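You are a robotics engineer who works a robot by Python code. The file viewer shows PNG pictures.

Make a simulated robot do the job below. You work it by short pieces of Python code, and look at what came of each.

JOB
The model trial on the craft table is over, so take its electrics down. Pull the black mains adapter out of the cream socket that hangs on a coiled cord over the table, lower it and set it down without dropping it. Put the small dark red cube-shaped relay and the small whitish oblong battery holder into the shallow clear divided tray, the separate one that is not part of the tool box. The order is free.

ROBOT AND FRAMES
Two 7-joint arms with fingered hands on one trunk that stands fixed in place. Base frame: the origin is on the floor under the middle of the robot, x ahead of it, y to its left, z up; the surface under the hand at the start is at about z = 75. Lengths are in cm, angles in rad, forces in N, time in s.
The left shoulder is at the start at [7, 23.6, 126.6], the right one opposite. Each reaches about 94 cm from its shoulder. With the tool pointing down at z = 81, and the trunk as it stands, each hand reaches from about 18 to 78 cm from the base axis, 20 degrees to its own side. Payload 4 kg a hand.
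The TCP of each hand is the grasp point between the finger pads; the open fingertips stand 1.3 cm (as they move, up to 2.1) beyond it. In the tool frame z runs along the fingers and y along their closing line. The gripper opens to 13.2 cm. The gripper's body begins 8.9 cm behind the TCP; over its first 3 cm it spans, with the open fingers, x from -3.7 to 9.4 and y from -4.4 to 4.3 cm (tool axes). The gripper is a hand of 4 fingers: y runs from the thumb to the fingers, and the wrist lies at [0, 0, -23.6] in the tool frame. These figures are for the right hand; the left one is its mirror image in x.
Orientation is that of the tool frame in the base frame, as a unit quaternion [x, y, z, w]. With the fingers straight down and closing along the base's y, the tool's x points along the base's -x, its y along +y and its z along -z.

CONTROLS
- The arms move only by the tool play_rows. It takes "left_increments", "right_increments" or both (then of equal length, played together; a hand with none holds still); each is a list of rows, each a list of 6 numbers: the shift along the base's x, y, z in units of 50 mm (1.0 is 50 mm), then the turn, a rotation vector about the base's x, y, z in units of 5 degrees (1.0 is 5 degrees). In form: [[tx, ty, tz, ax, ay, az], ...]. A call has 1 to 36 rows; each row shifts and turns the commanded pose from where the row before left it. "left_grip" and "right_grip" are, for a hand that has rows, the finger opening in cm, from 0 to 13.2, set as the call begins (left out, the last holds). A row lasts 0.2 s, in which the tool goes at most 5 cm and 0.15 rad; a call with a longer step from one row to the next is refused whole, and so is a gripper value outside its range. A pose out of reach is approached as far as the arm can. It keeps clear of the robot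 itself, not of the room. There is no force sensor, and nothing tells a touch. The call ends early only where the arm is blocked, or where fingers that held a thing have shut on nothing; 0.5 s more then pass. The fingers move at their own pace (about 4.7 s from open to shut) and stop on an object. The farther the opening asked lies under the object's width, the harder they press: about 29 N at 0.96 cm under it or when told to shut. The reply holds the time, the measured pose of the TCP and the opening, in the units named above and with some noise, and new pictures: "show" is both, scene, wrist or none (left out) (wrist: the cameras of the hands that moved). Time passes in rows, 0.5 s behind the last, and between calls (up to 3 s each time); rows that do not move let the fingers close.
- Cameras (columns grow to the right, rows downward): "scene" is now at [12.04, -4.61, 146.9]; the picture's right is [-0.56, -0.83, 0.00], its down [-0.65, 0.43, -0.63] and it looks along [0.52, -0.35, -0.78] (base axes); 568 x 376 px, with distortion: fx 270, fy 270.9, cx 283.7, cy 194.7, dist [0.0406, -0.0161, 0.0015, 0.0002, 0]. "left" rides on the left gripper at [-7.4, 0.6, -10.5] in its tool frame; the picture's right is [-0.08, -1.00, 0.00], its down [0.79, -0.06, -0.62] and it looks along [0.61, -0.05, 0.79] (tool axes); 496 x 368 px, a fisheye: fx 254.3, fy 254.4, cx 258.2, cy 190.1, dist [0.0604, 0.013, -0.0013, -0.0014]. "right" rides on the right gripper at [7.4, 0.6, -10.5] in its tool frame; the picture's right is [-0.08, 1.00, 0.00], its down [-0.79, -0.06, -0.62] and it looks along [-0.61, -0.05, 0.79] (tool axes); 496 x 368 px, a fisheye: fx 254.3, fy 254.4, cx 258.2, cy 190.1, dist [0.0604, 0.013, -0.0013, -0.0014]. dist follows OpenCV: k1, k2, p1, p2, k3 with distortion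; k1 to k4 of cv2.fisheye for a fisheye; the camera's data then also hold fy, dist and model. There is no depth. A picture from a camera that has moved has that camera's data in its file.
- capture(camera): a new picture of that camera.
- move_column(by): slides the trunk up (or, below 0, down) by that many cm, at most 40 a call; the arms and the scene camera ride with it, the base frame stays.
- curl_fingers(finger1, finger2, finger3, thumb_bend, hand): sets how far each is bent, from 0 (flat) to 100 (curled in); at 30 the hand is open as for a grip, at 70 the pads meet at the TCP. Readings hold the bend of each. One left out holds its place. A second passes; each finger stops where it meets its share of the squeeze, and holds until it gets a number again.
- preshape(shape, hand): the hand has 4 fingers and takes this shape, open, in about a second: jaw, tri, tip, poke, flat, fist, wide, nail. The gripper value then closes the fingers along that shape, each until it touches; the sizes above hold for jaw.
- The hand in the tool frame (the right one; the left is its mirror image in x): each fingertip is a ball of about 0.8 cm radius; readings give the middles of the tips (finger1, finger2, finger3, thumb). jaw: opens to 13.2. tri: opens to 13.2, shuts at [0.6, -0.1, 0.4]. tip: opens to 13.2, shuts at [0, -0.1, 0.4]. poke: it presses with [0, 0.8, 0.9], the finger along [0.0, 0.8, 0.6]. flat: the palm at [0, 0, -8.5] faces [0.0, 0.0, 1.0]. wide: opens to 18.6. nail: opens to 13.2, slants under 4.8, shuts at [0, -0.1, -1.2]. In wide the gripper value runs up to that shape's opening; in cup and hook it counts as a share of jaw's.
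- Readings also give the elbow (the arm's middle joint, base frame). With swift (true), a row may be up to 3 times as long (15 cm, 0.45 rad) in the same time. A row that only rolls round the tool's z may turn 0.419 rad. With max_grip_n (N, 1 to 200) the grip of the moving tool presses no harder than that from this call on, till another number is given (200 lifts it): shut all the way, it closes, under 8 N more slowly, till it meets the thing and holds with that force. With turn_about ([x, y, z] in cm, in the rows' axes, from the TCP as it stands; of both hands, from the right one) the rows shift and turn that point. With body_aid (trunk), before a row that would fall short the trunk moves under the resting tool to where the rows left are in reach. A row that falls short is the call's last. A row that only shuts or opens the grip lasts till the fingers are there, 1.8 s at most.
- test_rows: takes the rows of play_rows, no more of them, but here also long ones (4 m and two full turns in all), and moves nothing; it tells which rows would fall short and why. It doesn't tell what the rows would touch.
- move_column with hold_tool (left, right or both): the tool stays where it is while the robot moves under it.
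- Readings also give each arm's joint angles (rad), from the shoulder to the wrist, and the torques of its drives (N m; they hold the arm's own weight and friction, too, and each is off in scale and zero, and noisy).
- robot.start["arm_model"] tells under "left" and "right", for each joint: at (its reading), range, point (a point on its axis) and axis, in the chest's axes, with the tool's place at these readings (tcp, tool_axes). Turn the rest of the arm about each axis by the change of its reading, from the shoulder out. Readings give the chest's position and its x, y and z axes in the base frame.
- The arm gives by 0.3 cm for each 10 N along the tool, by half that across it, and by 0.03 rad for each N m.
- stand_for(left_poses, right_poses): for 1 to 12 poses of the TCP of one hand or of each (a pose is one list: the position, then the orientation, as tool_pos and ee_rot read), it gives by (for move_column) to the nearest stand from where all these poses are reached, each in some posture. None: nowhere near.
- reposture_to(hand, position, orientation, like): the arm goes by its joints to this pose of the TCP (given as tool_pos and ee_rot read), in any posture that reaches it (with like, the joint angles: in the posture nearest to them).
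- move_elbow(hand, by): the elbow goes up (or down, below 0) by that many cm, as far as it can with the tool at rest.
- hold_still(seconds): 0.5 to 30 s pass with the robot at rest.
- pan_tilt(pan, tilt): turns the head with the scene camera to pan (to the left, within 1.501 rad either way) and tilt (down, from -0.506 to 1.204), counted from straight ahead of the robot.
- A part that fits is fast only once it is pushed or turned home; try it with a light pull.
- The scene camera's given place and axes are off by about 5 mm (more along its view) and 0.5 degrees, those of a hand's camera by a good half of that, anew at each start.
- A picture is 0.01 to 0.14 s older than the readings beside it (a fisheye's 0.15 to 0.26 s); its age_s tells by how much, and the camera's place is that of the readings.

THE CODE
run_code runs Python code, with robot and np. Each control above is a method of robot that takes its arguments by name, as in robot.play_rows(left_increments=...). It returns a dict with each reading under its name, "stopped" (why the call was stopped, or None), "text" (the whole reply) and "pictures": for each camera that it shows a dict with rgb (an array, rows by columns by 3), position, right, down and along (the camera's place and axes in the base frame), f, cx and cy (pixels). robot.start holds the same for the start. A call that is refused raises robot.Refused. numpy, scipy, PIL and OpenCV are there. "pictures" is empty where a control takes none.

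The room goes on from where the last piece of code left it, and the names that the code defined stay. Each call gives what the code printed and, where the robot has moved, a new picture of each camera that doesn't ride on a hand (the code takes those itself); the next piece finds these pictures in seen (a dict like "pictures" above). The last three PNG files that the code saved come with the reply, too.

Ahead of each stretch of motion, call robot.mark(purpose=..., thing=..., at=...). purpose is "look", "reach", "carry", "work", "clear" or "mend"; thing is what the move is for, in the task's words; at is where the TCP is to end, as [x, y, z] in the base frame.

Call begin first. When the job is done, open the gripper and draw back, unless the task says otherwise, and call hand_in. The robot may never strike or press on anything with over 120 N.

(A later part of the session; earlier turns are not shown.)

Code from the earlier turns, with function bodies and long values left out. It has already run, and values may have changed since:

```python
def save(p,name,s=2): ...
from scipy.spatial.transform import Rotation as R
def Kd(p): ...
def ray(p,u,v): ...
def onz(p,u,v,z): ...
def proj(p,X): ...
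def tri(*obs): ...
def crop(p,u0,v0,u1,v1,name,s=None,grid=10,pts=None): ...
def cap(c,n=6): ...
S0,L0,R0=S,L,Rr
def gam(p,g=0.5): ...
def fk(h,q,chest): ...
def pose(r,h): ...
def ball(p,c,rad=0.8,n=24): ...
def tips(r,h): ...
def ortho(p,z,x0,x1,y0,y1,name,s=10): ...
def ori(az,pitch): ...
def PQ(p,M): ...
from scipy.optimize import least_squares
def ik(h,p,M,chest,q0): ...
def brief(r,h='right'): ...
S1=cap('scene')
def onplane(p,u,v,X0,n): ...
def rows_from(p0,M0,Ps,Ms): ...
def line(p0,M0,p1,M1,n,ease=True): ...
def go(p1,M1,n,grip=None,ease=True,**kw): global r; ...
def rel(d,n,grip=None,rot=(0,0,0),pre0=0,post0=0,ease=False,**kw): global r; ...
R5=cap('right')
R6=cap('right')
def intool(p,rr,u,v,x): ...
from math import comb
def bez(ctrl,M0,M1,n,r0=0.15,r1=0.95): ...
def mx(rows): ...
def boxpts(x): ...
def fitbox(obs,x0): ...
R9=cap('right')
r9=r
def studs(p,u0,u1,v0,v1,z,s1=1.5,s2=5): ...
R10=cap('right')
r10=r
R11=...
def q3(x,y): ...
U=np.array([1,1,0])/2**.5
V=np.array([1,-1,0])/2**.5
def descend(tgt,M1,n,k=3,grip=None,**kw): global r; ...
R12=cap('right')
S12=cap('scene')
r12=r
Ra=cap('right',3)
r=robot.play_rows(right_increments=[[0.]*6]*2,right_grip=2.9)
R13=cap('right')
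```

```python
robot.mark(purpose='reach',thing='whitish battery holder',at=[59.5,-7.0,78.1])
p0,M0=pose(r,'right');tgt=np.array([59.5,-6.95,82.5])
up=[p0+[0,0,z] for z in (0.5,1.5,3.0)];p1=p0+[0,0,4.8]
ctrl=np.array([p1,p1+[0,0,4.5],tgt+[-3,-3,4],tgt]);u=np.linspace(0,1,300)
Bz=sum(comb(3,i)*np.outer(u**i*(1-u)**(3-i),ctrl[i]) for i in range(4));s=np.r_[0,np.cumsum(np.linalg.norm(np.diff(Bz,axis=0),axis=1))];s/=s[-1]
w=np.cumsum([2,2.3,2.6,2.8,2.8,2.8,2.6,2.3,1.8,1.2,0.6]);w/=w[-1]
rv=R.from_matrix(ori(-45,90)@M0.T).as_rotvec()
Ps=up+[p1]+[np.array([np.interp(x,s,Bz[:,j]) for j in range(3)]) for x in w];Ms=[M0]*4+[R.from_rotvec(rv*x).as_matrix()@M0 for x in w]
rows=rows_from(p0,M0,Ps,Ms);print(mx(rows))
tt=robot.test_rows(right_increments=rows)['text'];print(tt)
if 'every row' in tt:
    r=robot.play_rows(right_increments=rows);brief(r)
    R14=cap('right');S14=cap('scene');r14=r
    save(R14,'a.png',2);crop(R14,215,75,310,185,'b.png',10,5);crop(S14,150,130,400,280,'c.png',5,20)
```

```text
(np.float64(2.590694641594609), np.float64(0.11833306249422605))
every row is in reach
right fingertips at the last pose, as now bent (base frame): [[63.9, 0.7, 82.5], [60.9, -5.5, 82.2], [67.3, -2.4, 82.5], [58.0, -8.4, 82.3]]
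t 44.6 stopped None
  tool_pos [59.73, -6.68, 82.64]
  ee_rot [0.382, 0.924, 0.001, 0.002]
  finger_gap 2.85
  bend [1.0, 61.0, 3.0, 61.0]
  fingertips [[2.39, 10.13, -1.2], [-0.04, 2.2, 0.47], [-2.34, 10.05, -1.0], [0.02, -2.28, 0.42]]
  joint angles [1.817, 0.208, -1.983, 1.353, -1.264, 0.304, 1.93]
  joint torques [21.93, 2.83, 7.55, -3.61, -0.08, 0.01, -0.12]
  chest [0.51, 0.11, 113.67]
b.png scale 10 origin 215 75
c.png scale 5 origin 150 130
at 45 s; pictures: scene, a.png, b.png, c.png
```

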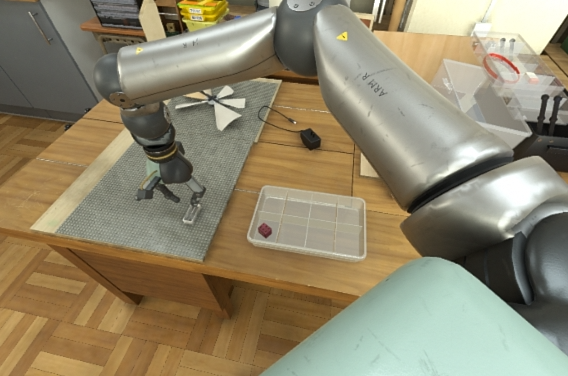

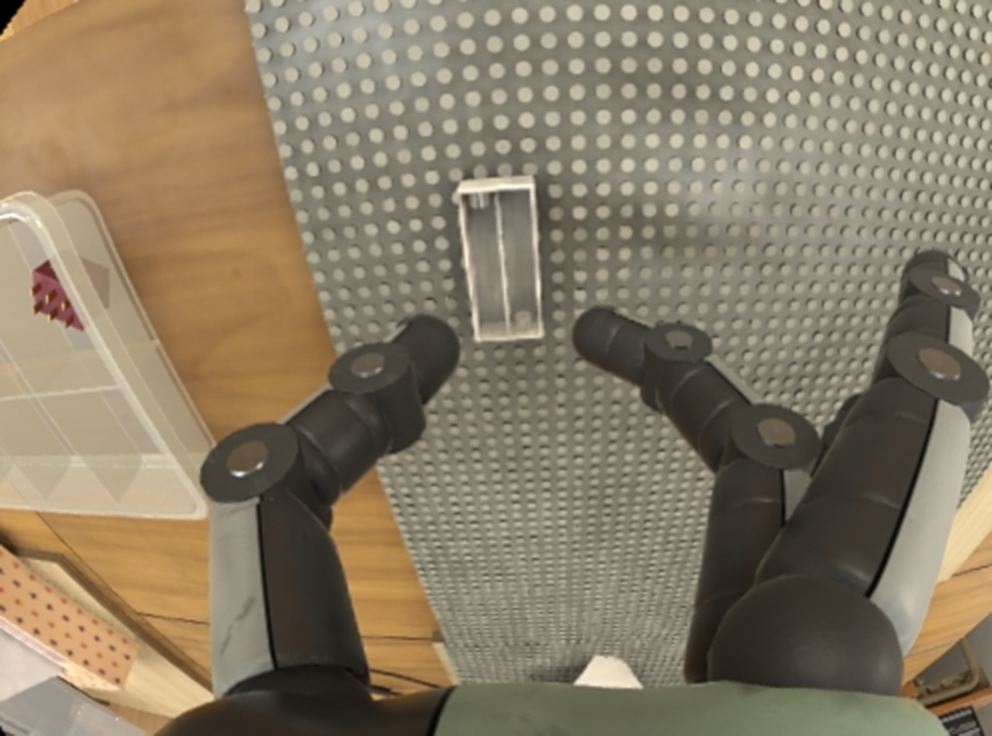

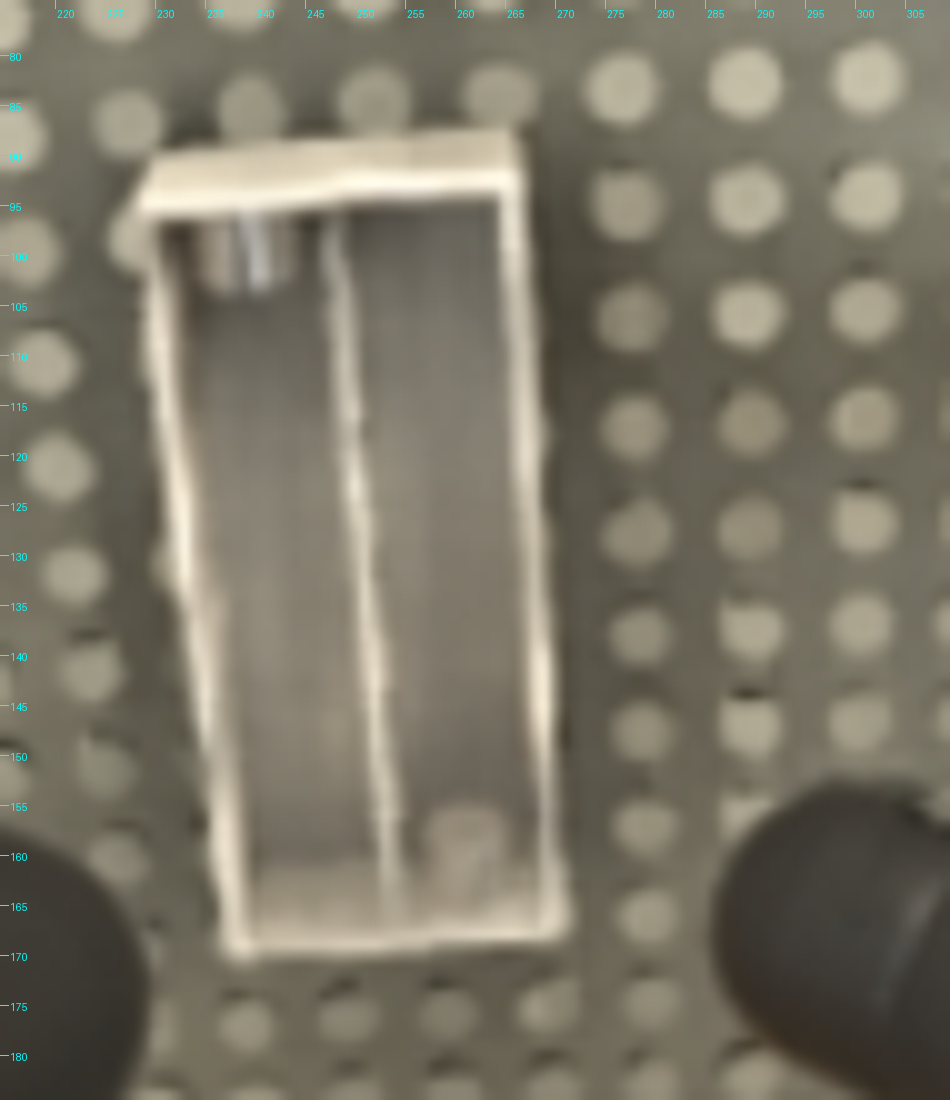

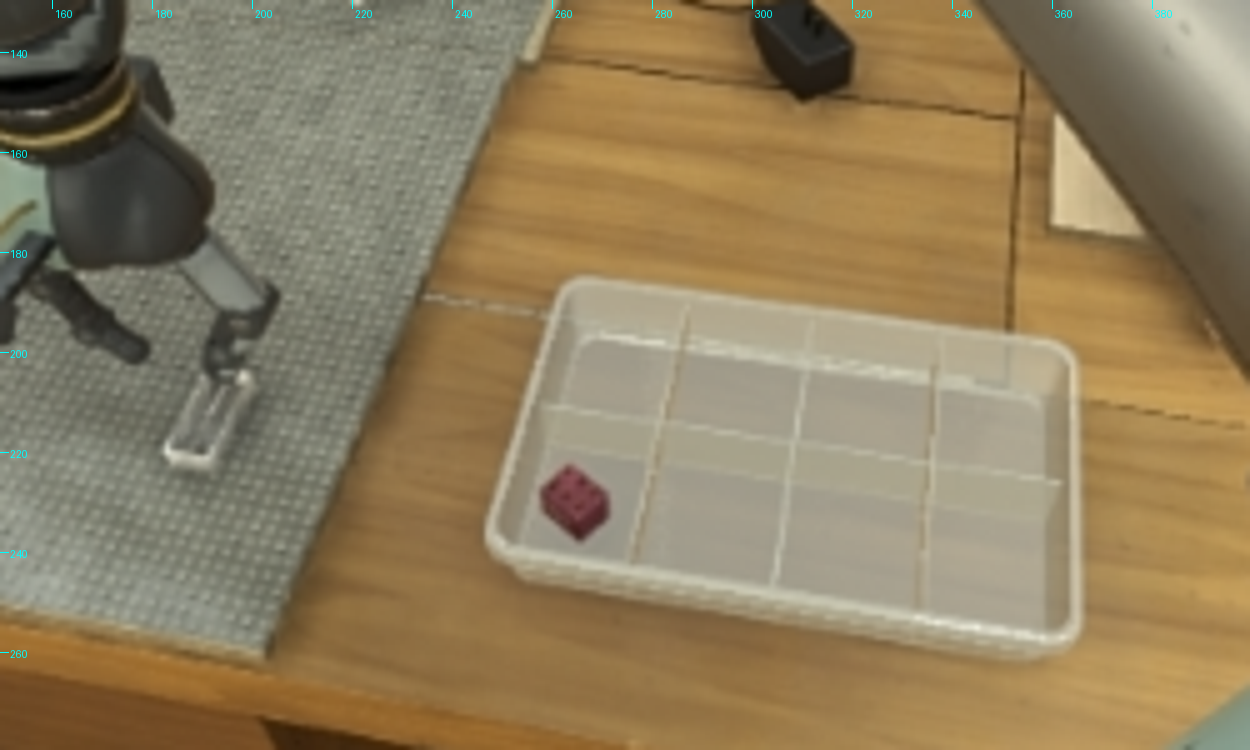

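```python
for z in [76.3,76.5,76.7]: print(z,studs(R14,170,340,8,78,z)[0])
oh=[(R14,(-1,1,1),(266.7,91.7)),(R14,(-1,-1,1),(228.3,94)),(R14,(1,-1,1),(236.6,170.7)),(R14,(1,1,1),(271.3,168.5)),(R14,(-1,1,0),(265.7,87.3)),(R14,(-1,-1,0),(230,89.7))]
for z0 in [76.4,76.6]:
    def f(x):
        B=boxpts(np.r_[x[:2],z0,x[2:]]);return np.concatenate([proj(p,B(*c))[0]-uv for p,c,uv in oh])
    s=least_squares(f,[59.5,-7,-.78,5.8,2.6,1.3]);print(z0,s.x,np.degrees(s.x[2]),np.round(s.fun,1))
xh=np.r_[s.x[:2],z0,s.x[2:]]
for nm,p in [('R12',R12),('R11',R11),('R5',R5),('R6',R6)]: print(nm,proj(p,[59.5,-7,77]))
B=boxpts(xh)
crop(R0,405,80,445,120,'c.png',24,5,[B(i,j,k) for i in(-1,1) for j in(-1,1) for k in (0,1)])
crop(R11,400,200,496,330,'a.png',8,10)
```

```text
76.3 0.813607497067544
76.5 0.8039101490691225
76.7 0.794212801070701
76.4 [59.42 -7.06 -0.8   5.76  2.43  1.07] -45.94788330063561 [ 0.2 -0.1 -0.4  0.3  0.9 -0.2 -1.   0.2  0.6 -0.2 -0.4 -0. ]
76.6 [59.37 -6.99 -0.8   5.69  2.4   1.05] -45.94788331144796 [ 0.2 -0.1 -0.4  0.3  0.9 -0.2 -1.   0.2  0.6 -0.2 -0.4 -0. ]
R12 [[366.6  309.87]]
R11 [[367.57 260.17]]
R5 [[690.25 114.26]]
R6 [[688.32 108.1 ]]
c.png scale 24 origin 405 80
a.png scale 8 origin 400 200
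at 45 s; pictures: c.png, a.png
```

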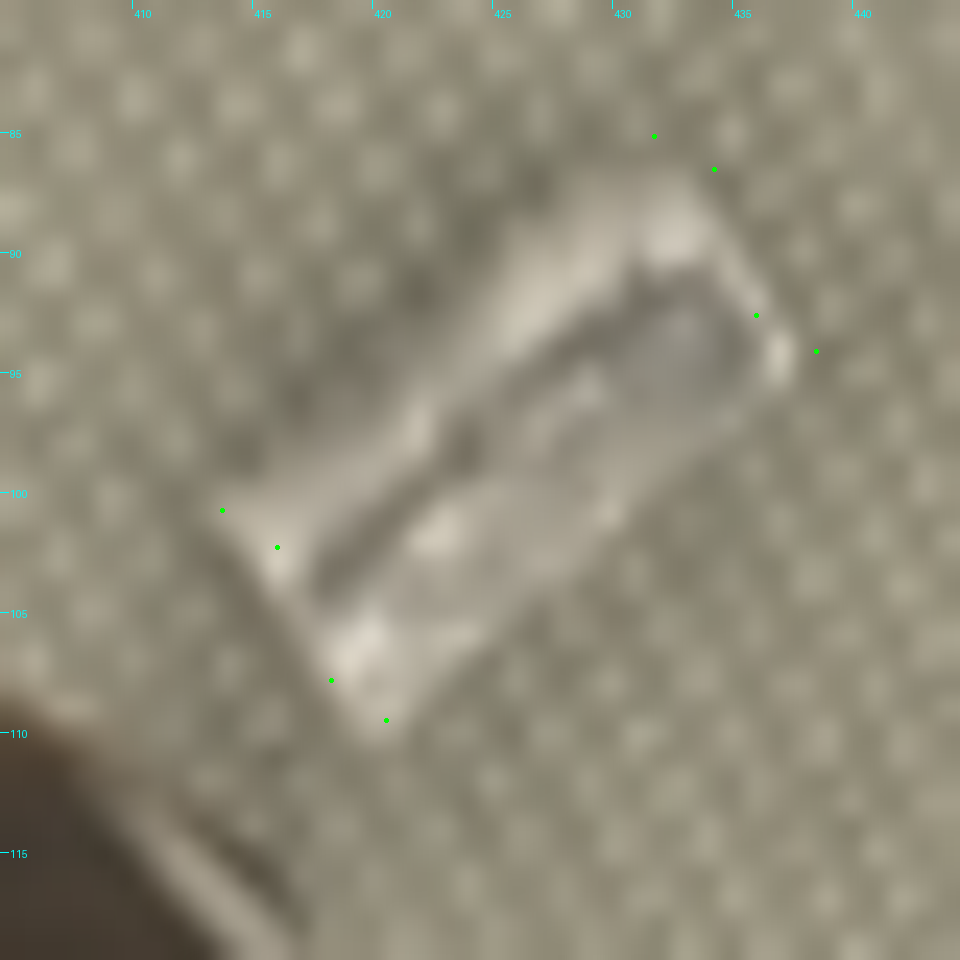

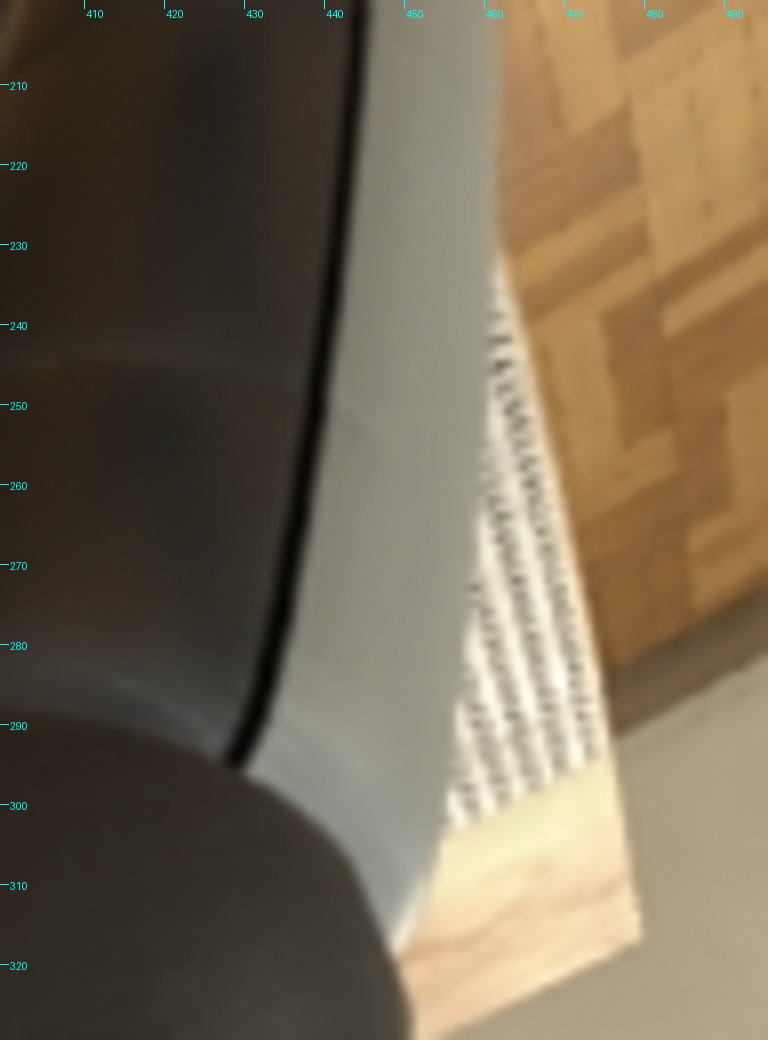

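```python
robot.mark(purpose='reach',thing='whitish battery holder',at=[59.4,-6.95,78.0])
descend([59.42,-6.95,78.03],ori(-46,90),7,k=3,grip=3.7)
R15=cap('right');r15=r
print(tips(r,'right'))
for z in [76.4,76.6,76.8]: print(z,studs(R15,130,350,10,100,z,2,7)[0])
pts=np.vstack([ball(R15,c) for c in tips(r,'right')]+[[B(i,j,k) for i in(-1,1) for j in(-1,1) for k in (0,1)]])
crop(R15,175,105,340,235,'b.png',7,5,pts)
```

```text
t 46.5 stopped None
  tool_pos [59.38, -7.09, 78.01]
  ee_rot [0.389, 0.921, 0.0, 0.0]
  finger_gap 3.63
  bend [1.0, 59.0, 3.0, 59.0]
  fingertips [[2.39, 10.13, -1.2], [-0.01, 2.63, 0.49], [-2.34, 10.05, -1.0], [-0.03, -2.82, 0.43]]
  joint angles [1.735, 0.211, -1.998, 1.344, -1.218, 0.239, 1.941]
  joint torques [22.13, 2.1, 7.33, -3.07, 0.0, 0.06, -0.08]
  chest [0.5, 0.1, 113.67]
[[64.98  1.69 79.21]
 [61.27 -5.26 77.52]
 [68.22 -1.76 79.01]
 [57.38 -9.08 77.58]]
76.4 0.8283251479796532
76.6 0.8148014720942717
76.8 0.8029028947289495
b.png scale 7 origin 175 105
at 46 s; pictures: scene, b.png
```

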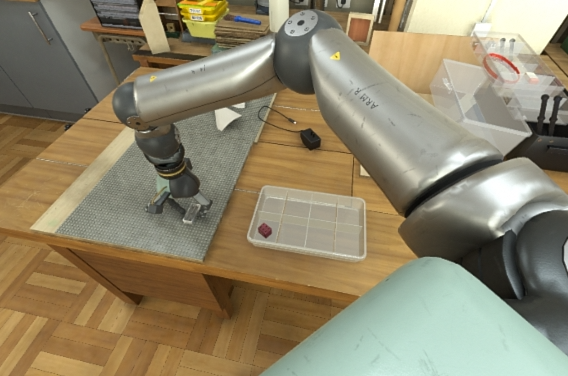

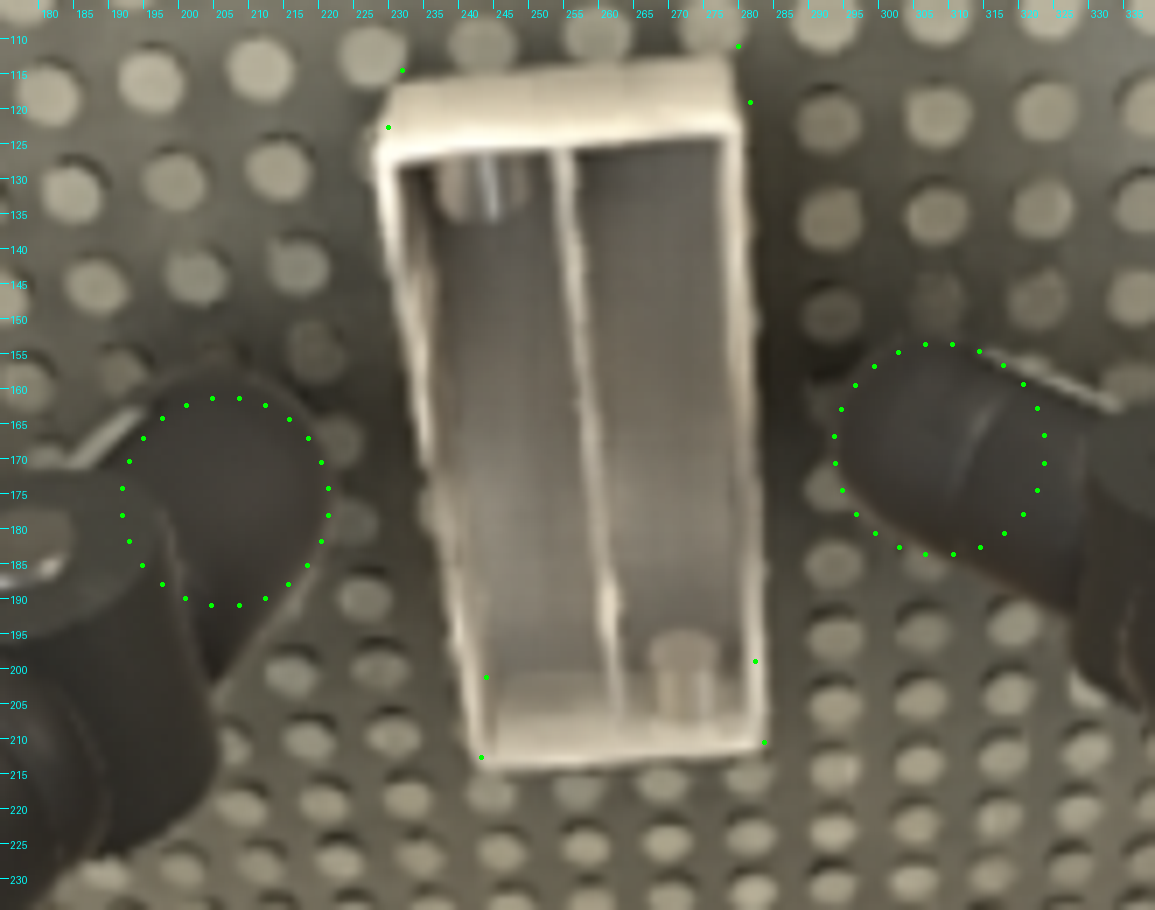

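```python
def lattice(p,*box):
    _,X=studs(p,*box,76.6,2,7);c=X[np.argmin(np.linalg.norm(X-X.mean(0),axis=1))]
    A=np.array([U[:2],V[:2]]).T*0.805;o=c[:2]
    for rad in [2,3,5,9]:
        ij=np.linalg.solve(A,(X[:,:2]-o).T).T;k=np.round(ij);ok=(np.abs(ij-k).max(1)<0.15)&(np.linalg.norm(X-c,axis=1)<rad)
        W=np.linalg.lstsq(np.c_[k[ok],np.ones(ok.sum())],X[ok,:2],rcond=None)[0];A=W[:2].T;o=W[2]
    pit=np.linalg.norm(A,axis=0);h=p['position'][2]-76.6
    return np.round(pit*100,1),ok.sum(),p['position'][2]-h*0.8/pit.mean()
for p,rr,box in [(R15,r15,(130,350,10,100)),(R14,r14,(170,340,8,78)),(R9,r9,(130,350,10,115)),(R10,r10,(130,350,10,115))]:
    a=lattice(p,*box);print(a,rr['right_tool_pos'][2]-a[2])
oh2=[(R15,(-1,1,1),(280.5,121.3)),(R15,(-1,-1,1),(228,125)),(R15,(1,-1,1),(242.6,214.8)),(R15,(1,1,1),(284,211.3)),(R15,(-1,1,0),(278.7,112.3)),(R15,(-1,-1,0),(230.7,116.3))]
def f(x):
    B=boxpts(np.r_[x[:2],76.7,x[2:]]);return np.concatenate([proj(p,B(*c))[0]-uv for p,c,uv in oh2])
s=least_squares(f,[59.5,-7,-.78,5.8,2.6,1.3]);print(s.x,np.degrees(s.x[2]),np.round(s.fun,1))
```

```text
(array([81.1, 81.2]), np.int64(63), np.float64(76.76639937842415)) 1.243600621575851
(array([79.9, 80. ]), np.int64(73), np.float64(76.59070277432315)) 6.0492972256768525
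(array([80.2, 80.2]), np.int64(86), np.float64(76.62797245037068)) 1.4320275496293249
(array([80.1, 80. ]), np.int64(85), np.float64(76.61179967317138)) 1.7682003268286195
[59.33 -7.01 -0.79  5.6   2.4   1.13] -45.326156573827056 [ 0.  -0.2  0.1  0.3  0.2 -0.5 -0.2  0.4  0.1 -0.  -0.3 -0.1]
at 46 s; pictures: none, as the robot has not moved
```

```python
r=robot.curl_fingers(finger2=70,thumb_bend=70,hand='right');brief(r)
R16=cap('right');r16=r
crop(R16,175,105,340,235,'b.png',7,5);save(R16,'a.png',2)
```

```text
t 47.7 stopped None
  tool_pos [59.19, -7.12, 78.23]
  ee_rot [0.388, 0.921, -0.003, -0.001]
  finger_gap 11.06
  bend [1.0, 63.0, 5.0, 67.0]
  fingertips [[2.39, 10.13, -1.2], [0.01, 1.92, 0.8], [-2.33, 9.74, -0.84], [0.08, -1.97, 0.68]]
  joint angles [1.738, 0.208, -1.998, 1.34, -1.225, 0.246, 1.937]
  joint torques [20.12, 1.1, 6.55, -3.19, 0.67, -0.19, -0.13]
  chest [0.33, 0.1, 113.68]
b.png scale 7 origin 175 105
at 48 s; pictures: scene, b.png, a.png
```

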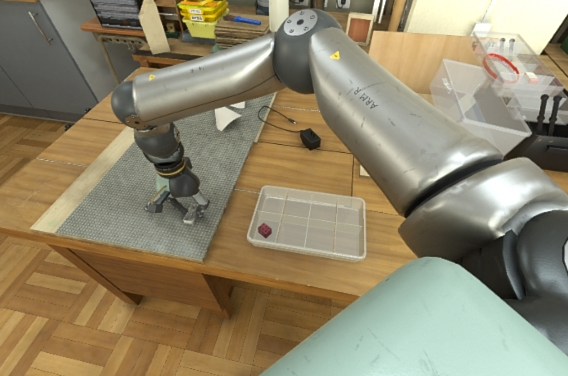

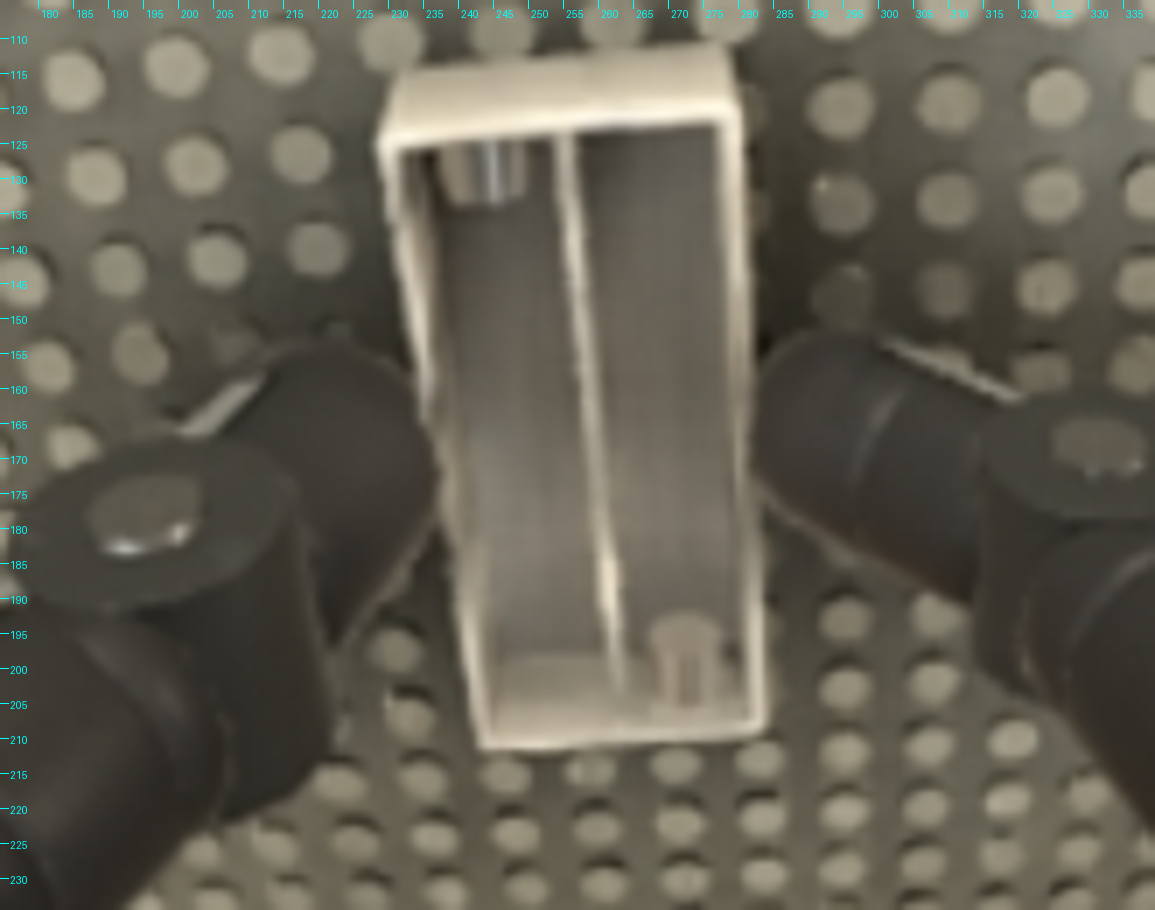

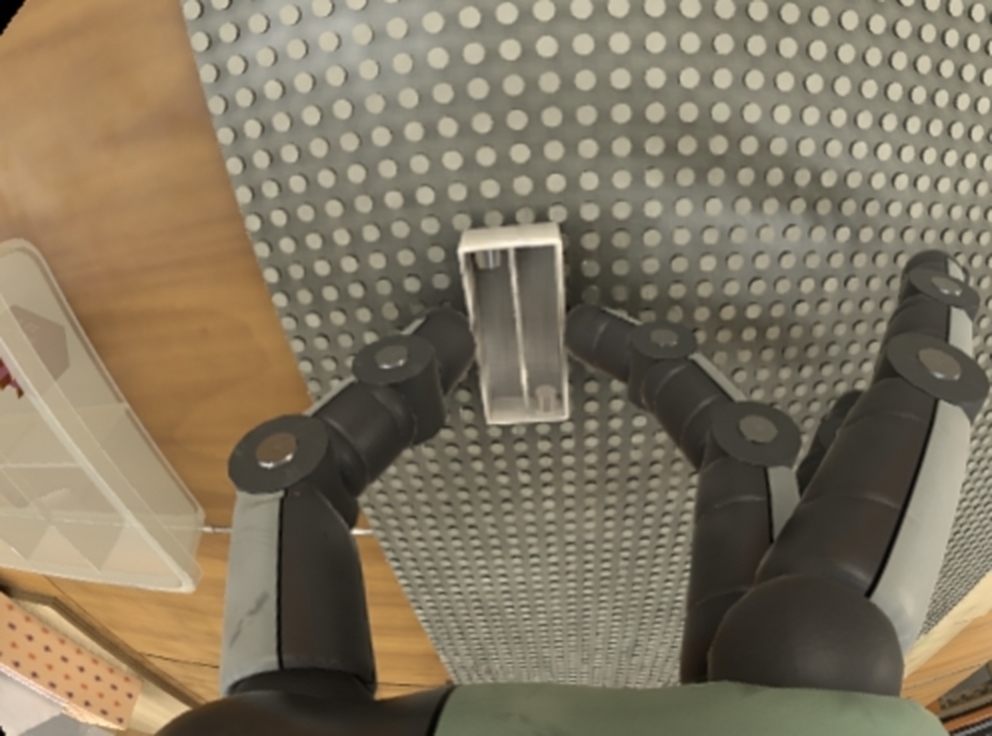

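```python
robot.mark(purpose='carry',thing='whitish battery holder',at=[40.1,-25.3,76.7])
rel([0,0,2.4],3)
R17=cap('right');r17=r
crop(R17,175,105,340,235,'b.png',7,5)
for nm,a,x in [('thDIP',(195.3,177.5),1.0),('thDIP outer',(177.5,183),1.0),('fDIP',(331.5,168),.85),('fDIP outer',(347,171),.85),('thPIP',(138,225),1.05),('thPIP outer',(114.5,234),1.05),('fPIP',(378,214),.95),('f1DIP',(474,143),3.15),('f1PIP',(467,181),3.25)]:
    print(nm,intool(R16,r16,*a,x))
```

```text
t 48.7 stopped None
  tool_pos [59.19, -7.01, 80.38]
  ee_rot [0.389, 0.921, 0.001, 0.001]
  finger_gap 10.92
  bend [1.0, 62.0, 5.0, 70.0]
  fingertips [[2.39, 10.13, -1.2], [0.01, 1.92, 0.8], [-2.33, 9.74, -0.84], [0.09, -1.74, 0.73]]
  joint angles [1.785, 0.216, -1.997, 1.365, -1.237, 0.278, 1.951]
  joint torques [22.06, 1.96, 7.62, -3.7, 0.01, 0.08, -0.07]
  chest [0.47, 0.02, 113.52]
b.png scale 7 origin 175 105
thDIP [ 1.   -2.74 -1.34]
thDIP outer [ 1.   -3.52 -1.67]
fDIP [ 0.85  3.47 -1.07]
fDIP outer [ 0.85  4.12 -1.38]
thPIP [ 1.05 -4.47 -4.31]
thPIP outer [ 1.05 -5.35 -4.77]
fPIP [ 0.95  4.47 -4.34]
f1DIP [ 3.15  8.87 -3.16]
f1PIP [ 3.25  6.47 -5.64]
at 49 s; pictures: scene, b.png
```

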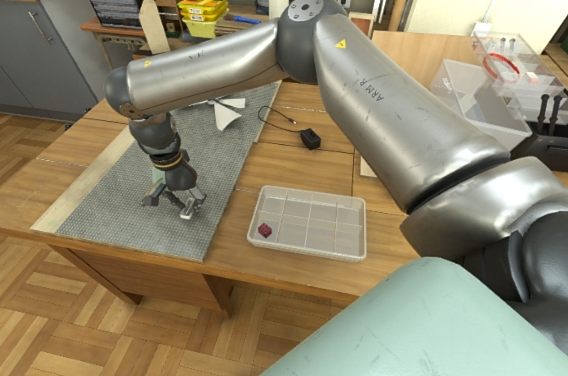

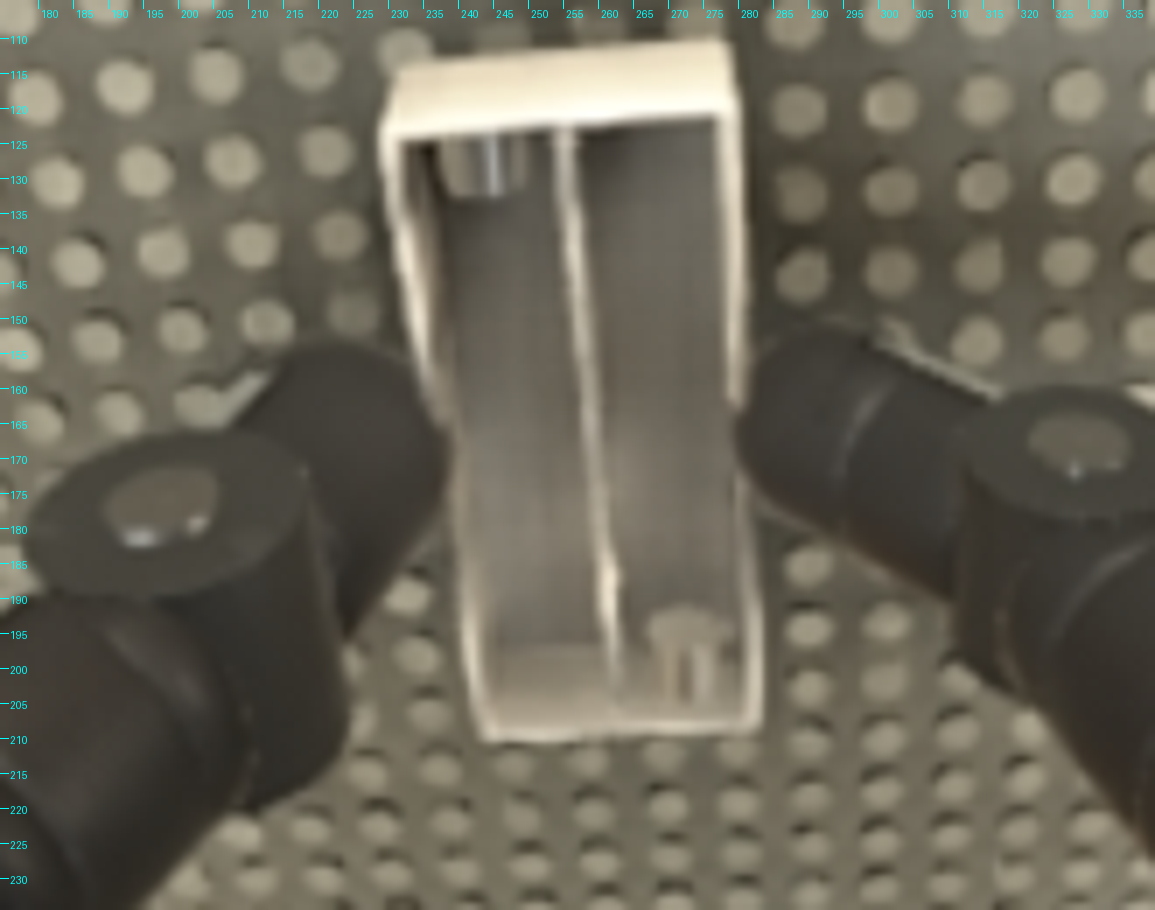

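```python
p0,M0=pose(r,'right');tgt=np.array([40.15,-25.3,81.5])
Ps,Ms=bez([p0,p0+[-1,-1,5],tgt+[2,2,5],tgt],M0,ori(12,90),14,0.05,0.95)
rows=rows_from(p0,M0,Ps,Ms);print(mx(rows))
tt=robot.test_rows(right_increments=rows)['text'];print(tt)
if 'every row' in tt:
    r=robot.play_rows(right_increments=rows);brief(r)
    R18=cap('right');r18=r
    save(R18,'a.png',3)
```

```text
(np.float64(2.780760991506331), np.float64(0.0956651444314108))
every row is in reach
right fingertips at the last pose, as now bent (base frame): [[35.9, -15.9, 82.7], [39.8, -23.5, 80.7], [40.5, -15.3, 82.2], [40.6, -27.2, 80.7]]
t 51.8 stopped None
  tool_pos [40.16, -25.21, 81.56]
  ee_rot [-0.102, 0.995, -0.002, -0.004]
  finger_gap 10.88
  bend [1.0, 62.0, 5.0, 70.0]
  fingertips [[2.39, 10.13, -1.2], [-0.06, 2.08, 0.76], [-2.33, 9.74, -0.84], [0.09, -1.74, 0.73]]
  joint angles [2.014, 0.913, -2.143, 2.276, -1.246, 0.07, 1.091]
  joint torques [14.14, -1.9, 6.9, -1.92, -0.08, 0.21, -0.11]
  chest [0.39, -0.02, 113.68]
at 52 s; pictures: scene, a.png
```

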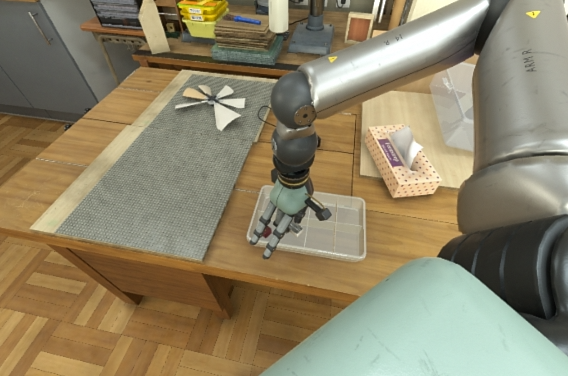

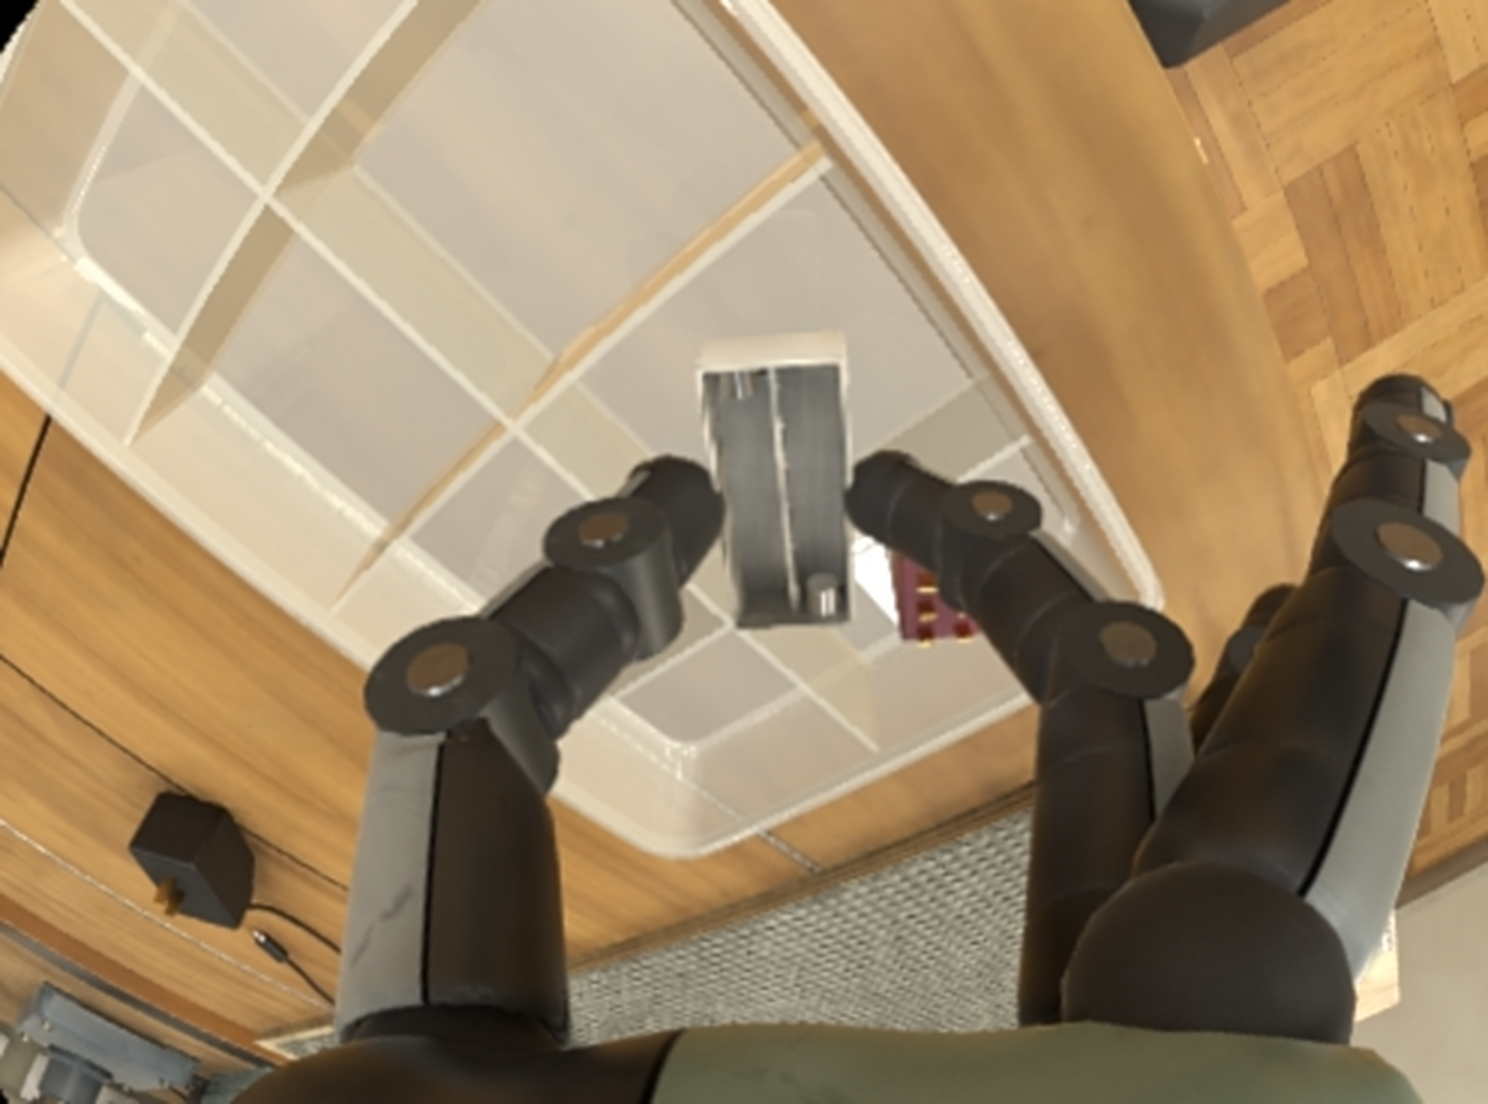

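```python
print('c1',tri((R18,*q3(733,627)),(R13,140.75,193.25)),'c2',tri((R18,*q3(514,427)),(R11,*q3(318,243))),'d1near',tri((R18,*q3(1028,438)),(R13,290,85.5)))
for z in [78.2,78.4,78.6]:
    c=[onz(R18,*q3(*a),z) for a in [(514,427),(733,627),(267,196),(829,162),(1028,438),(334,608),(877,750)]]
    print(z,c[0],[np.array([(x-c[0])@U,(x-c[0])@V]) for x in c[1:]])
c2=onz(R18,*q3(514,427),78.4)
uv=lambda X: np.array([(X-c2)@U,(X-c2)@V,X[2]])
print('rim inner',[uv(onz(R18,*q3(*a),78.85)) for a in [(845,148),(1045,420)]],'outer',[uv(onz(R18,*q3(*a),78.85)) for a in [(875,135),(1065,400)]])
oh3=[(R18,(-1,1,1),q3(847,357)),(R18,(-1,-1,1),q3(696,366)),(R18,(1,-1,1),q3(735,630)),(R18,(1,1,1),q3(855,623)),(R18,(-1,1,0),q3(843,332)),(R18,(-1,-1,0),q3(702,341))]
def f(x):
    B=boxpts(np.r_[x,5.62,2.4,1.12]);return np.concatenate([proj(p,B(*c))[0]-uv_ for p,c,uv_ in oh3])
s=least_squares(f,[40,-25,80,.2]);print(s.x,np.degrees(s.x[3]),np.round(s.fun,1))
Bh=boxpts(np.r_[s.x,5.62,2.4,1.12]);print([uv(Bh(i,j,0)) for i in(-1,1) for j in(-1,1)]);t,M=pose(r,'right');print('tcp',uv(t),(s.x[:3]-t)@M)
crop(R18,160,40,400,230,'a.png',5,10,[Bh(i,j,k) for i in(-1,1) for j in(-1,1) for k in(0,1)])
```

```text
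c1 (array([ 44.74, -25.63,  79.19]), [0.01, 0.01]) c2 (array([ 40.66, -30.69,  78.29]), [0.01, 0.01]) d1near (array([ 39.66, -19.88,  78.01]), [0.01, 0.01])
78.2 [ 40.69 -30.71  78.2 ] [array([ 7.1 , -0.13]), array([-6.94,  0.19]), array([-0.16, -8.22]), array([ 6.8, -8.4]), array([0.18, 8.07]), array([13.32, -0.36])]
78.4 [ 40.58 -30.64  78.4 ] [array([ 7.  , -0.13]), array([-6.84,  0.19]), array([-0.16, -8.11]), array([ 6.7 , -8.28]), array([0.18, 7.95]), array([13.12, -0.35])]
78.6 [ 40.48 -30.57  78.6 ] [array([ 6.89, -0.13]), array([-6.74,  0.19]), array([-0.15, -7.99]), array([ 6.6 , -8.16]), array([0.18, 7.84]), array([12.93, -0.34])]
rim inner [array([-0.25, -8.47, 78.85]), array([ 6.26, -8.77, 78.85])] outer [array([-0.14, -9.  , 78.85]), array([ 6.1 , -9.31, 78.85])]
[ 40.37 -25.05  79.68   0.21] 11.820430459408367 [ 0.1 -0.4  0.1  0.2 -0.1  0.  -0.2  0.1 -0.2 -0.1  0.2  0.3]
[array([ 0.8 , -4.64, 79.68]), array([ 2.11, -6.65, 79.68]), array([ 5.5 , -1.56, 79.68]), array([ 6.81, -3.57, 79.68])]
tcp [ 3.54 -4.14 81.56] [-0.26  0.12  1.88]
a.png scale 5 origin 160 40
at 52 s; pictures: a.png
```

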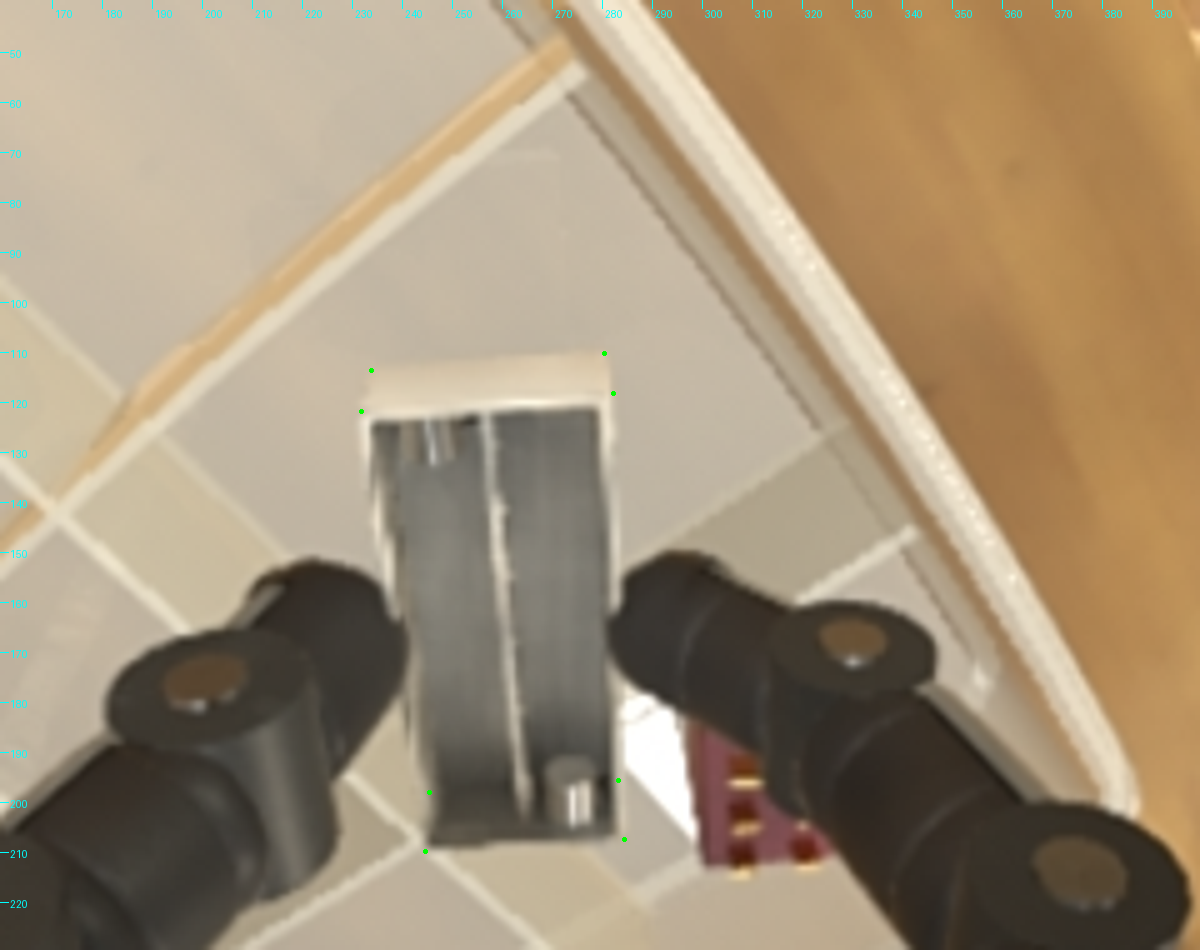

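```python
t,M=pose(r,'right');tg=t-0.35*U;tg[2]=76.87
robot.mark(purpose='carry',thing='whitish battery holder',at=[round(float(x),1) for x in tg])
rows=[[float(x) for x in np.r_[(-0.35*U*a+[0,0,-dz])/5,0,0,0]] for a,dz in [(.6,.35),(.4,.55),(0,.7),(0,.7),(0,.7),(0,.6),(0,.5),(0,.35),(0,.24)]]
r=robot.play_rows(right_increments=rows);brief(r)
R19=cap('right');r19=r;S19=cap('scene')
save(R19,'a.png',3);crop(S19,200,160,380,290,'c.png',6,20)
```

```text
t 53.8 stopped None
  tool_pos [39.89, -25.64, 77.09]
  ee_rot [-0.103, 0.995, 0.001, -0.001]
  finger_gap 10.88
  bend [1.0, 62.0, 4.0, 70.0]
  fingertips [[2.39, 10.13, -1.2], [-0.06, 2.08, 0.76], [-2.31, 9.85, -0.85], [0.09, -1.74, 0.73]]
  joint angles [1.92, 0.906, -2.204, 2.239, -1.162, -0.044, 1.051]
  joint torques [12.51, -2.11, 5.89, -2.05, 0.42, -0.31, -0.02]
  chest [0.3, -0.03, 113.55]
c.png scale 6 origin 200 160
at 54 s; pictures: scene, a.png, c.png
```

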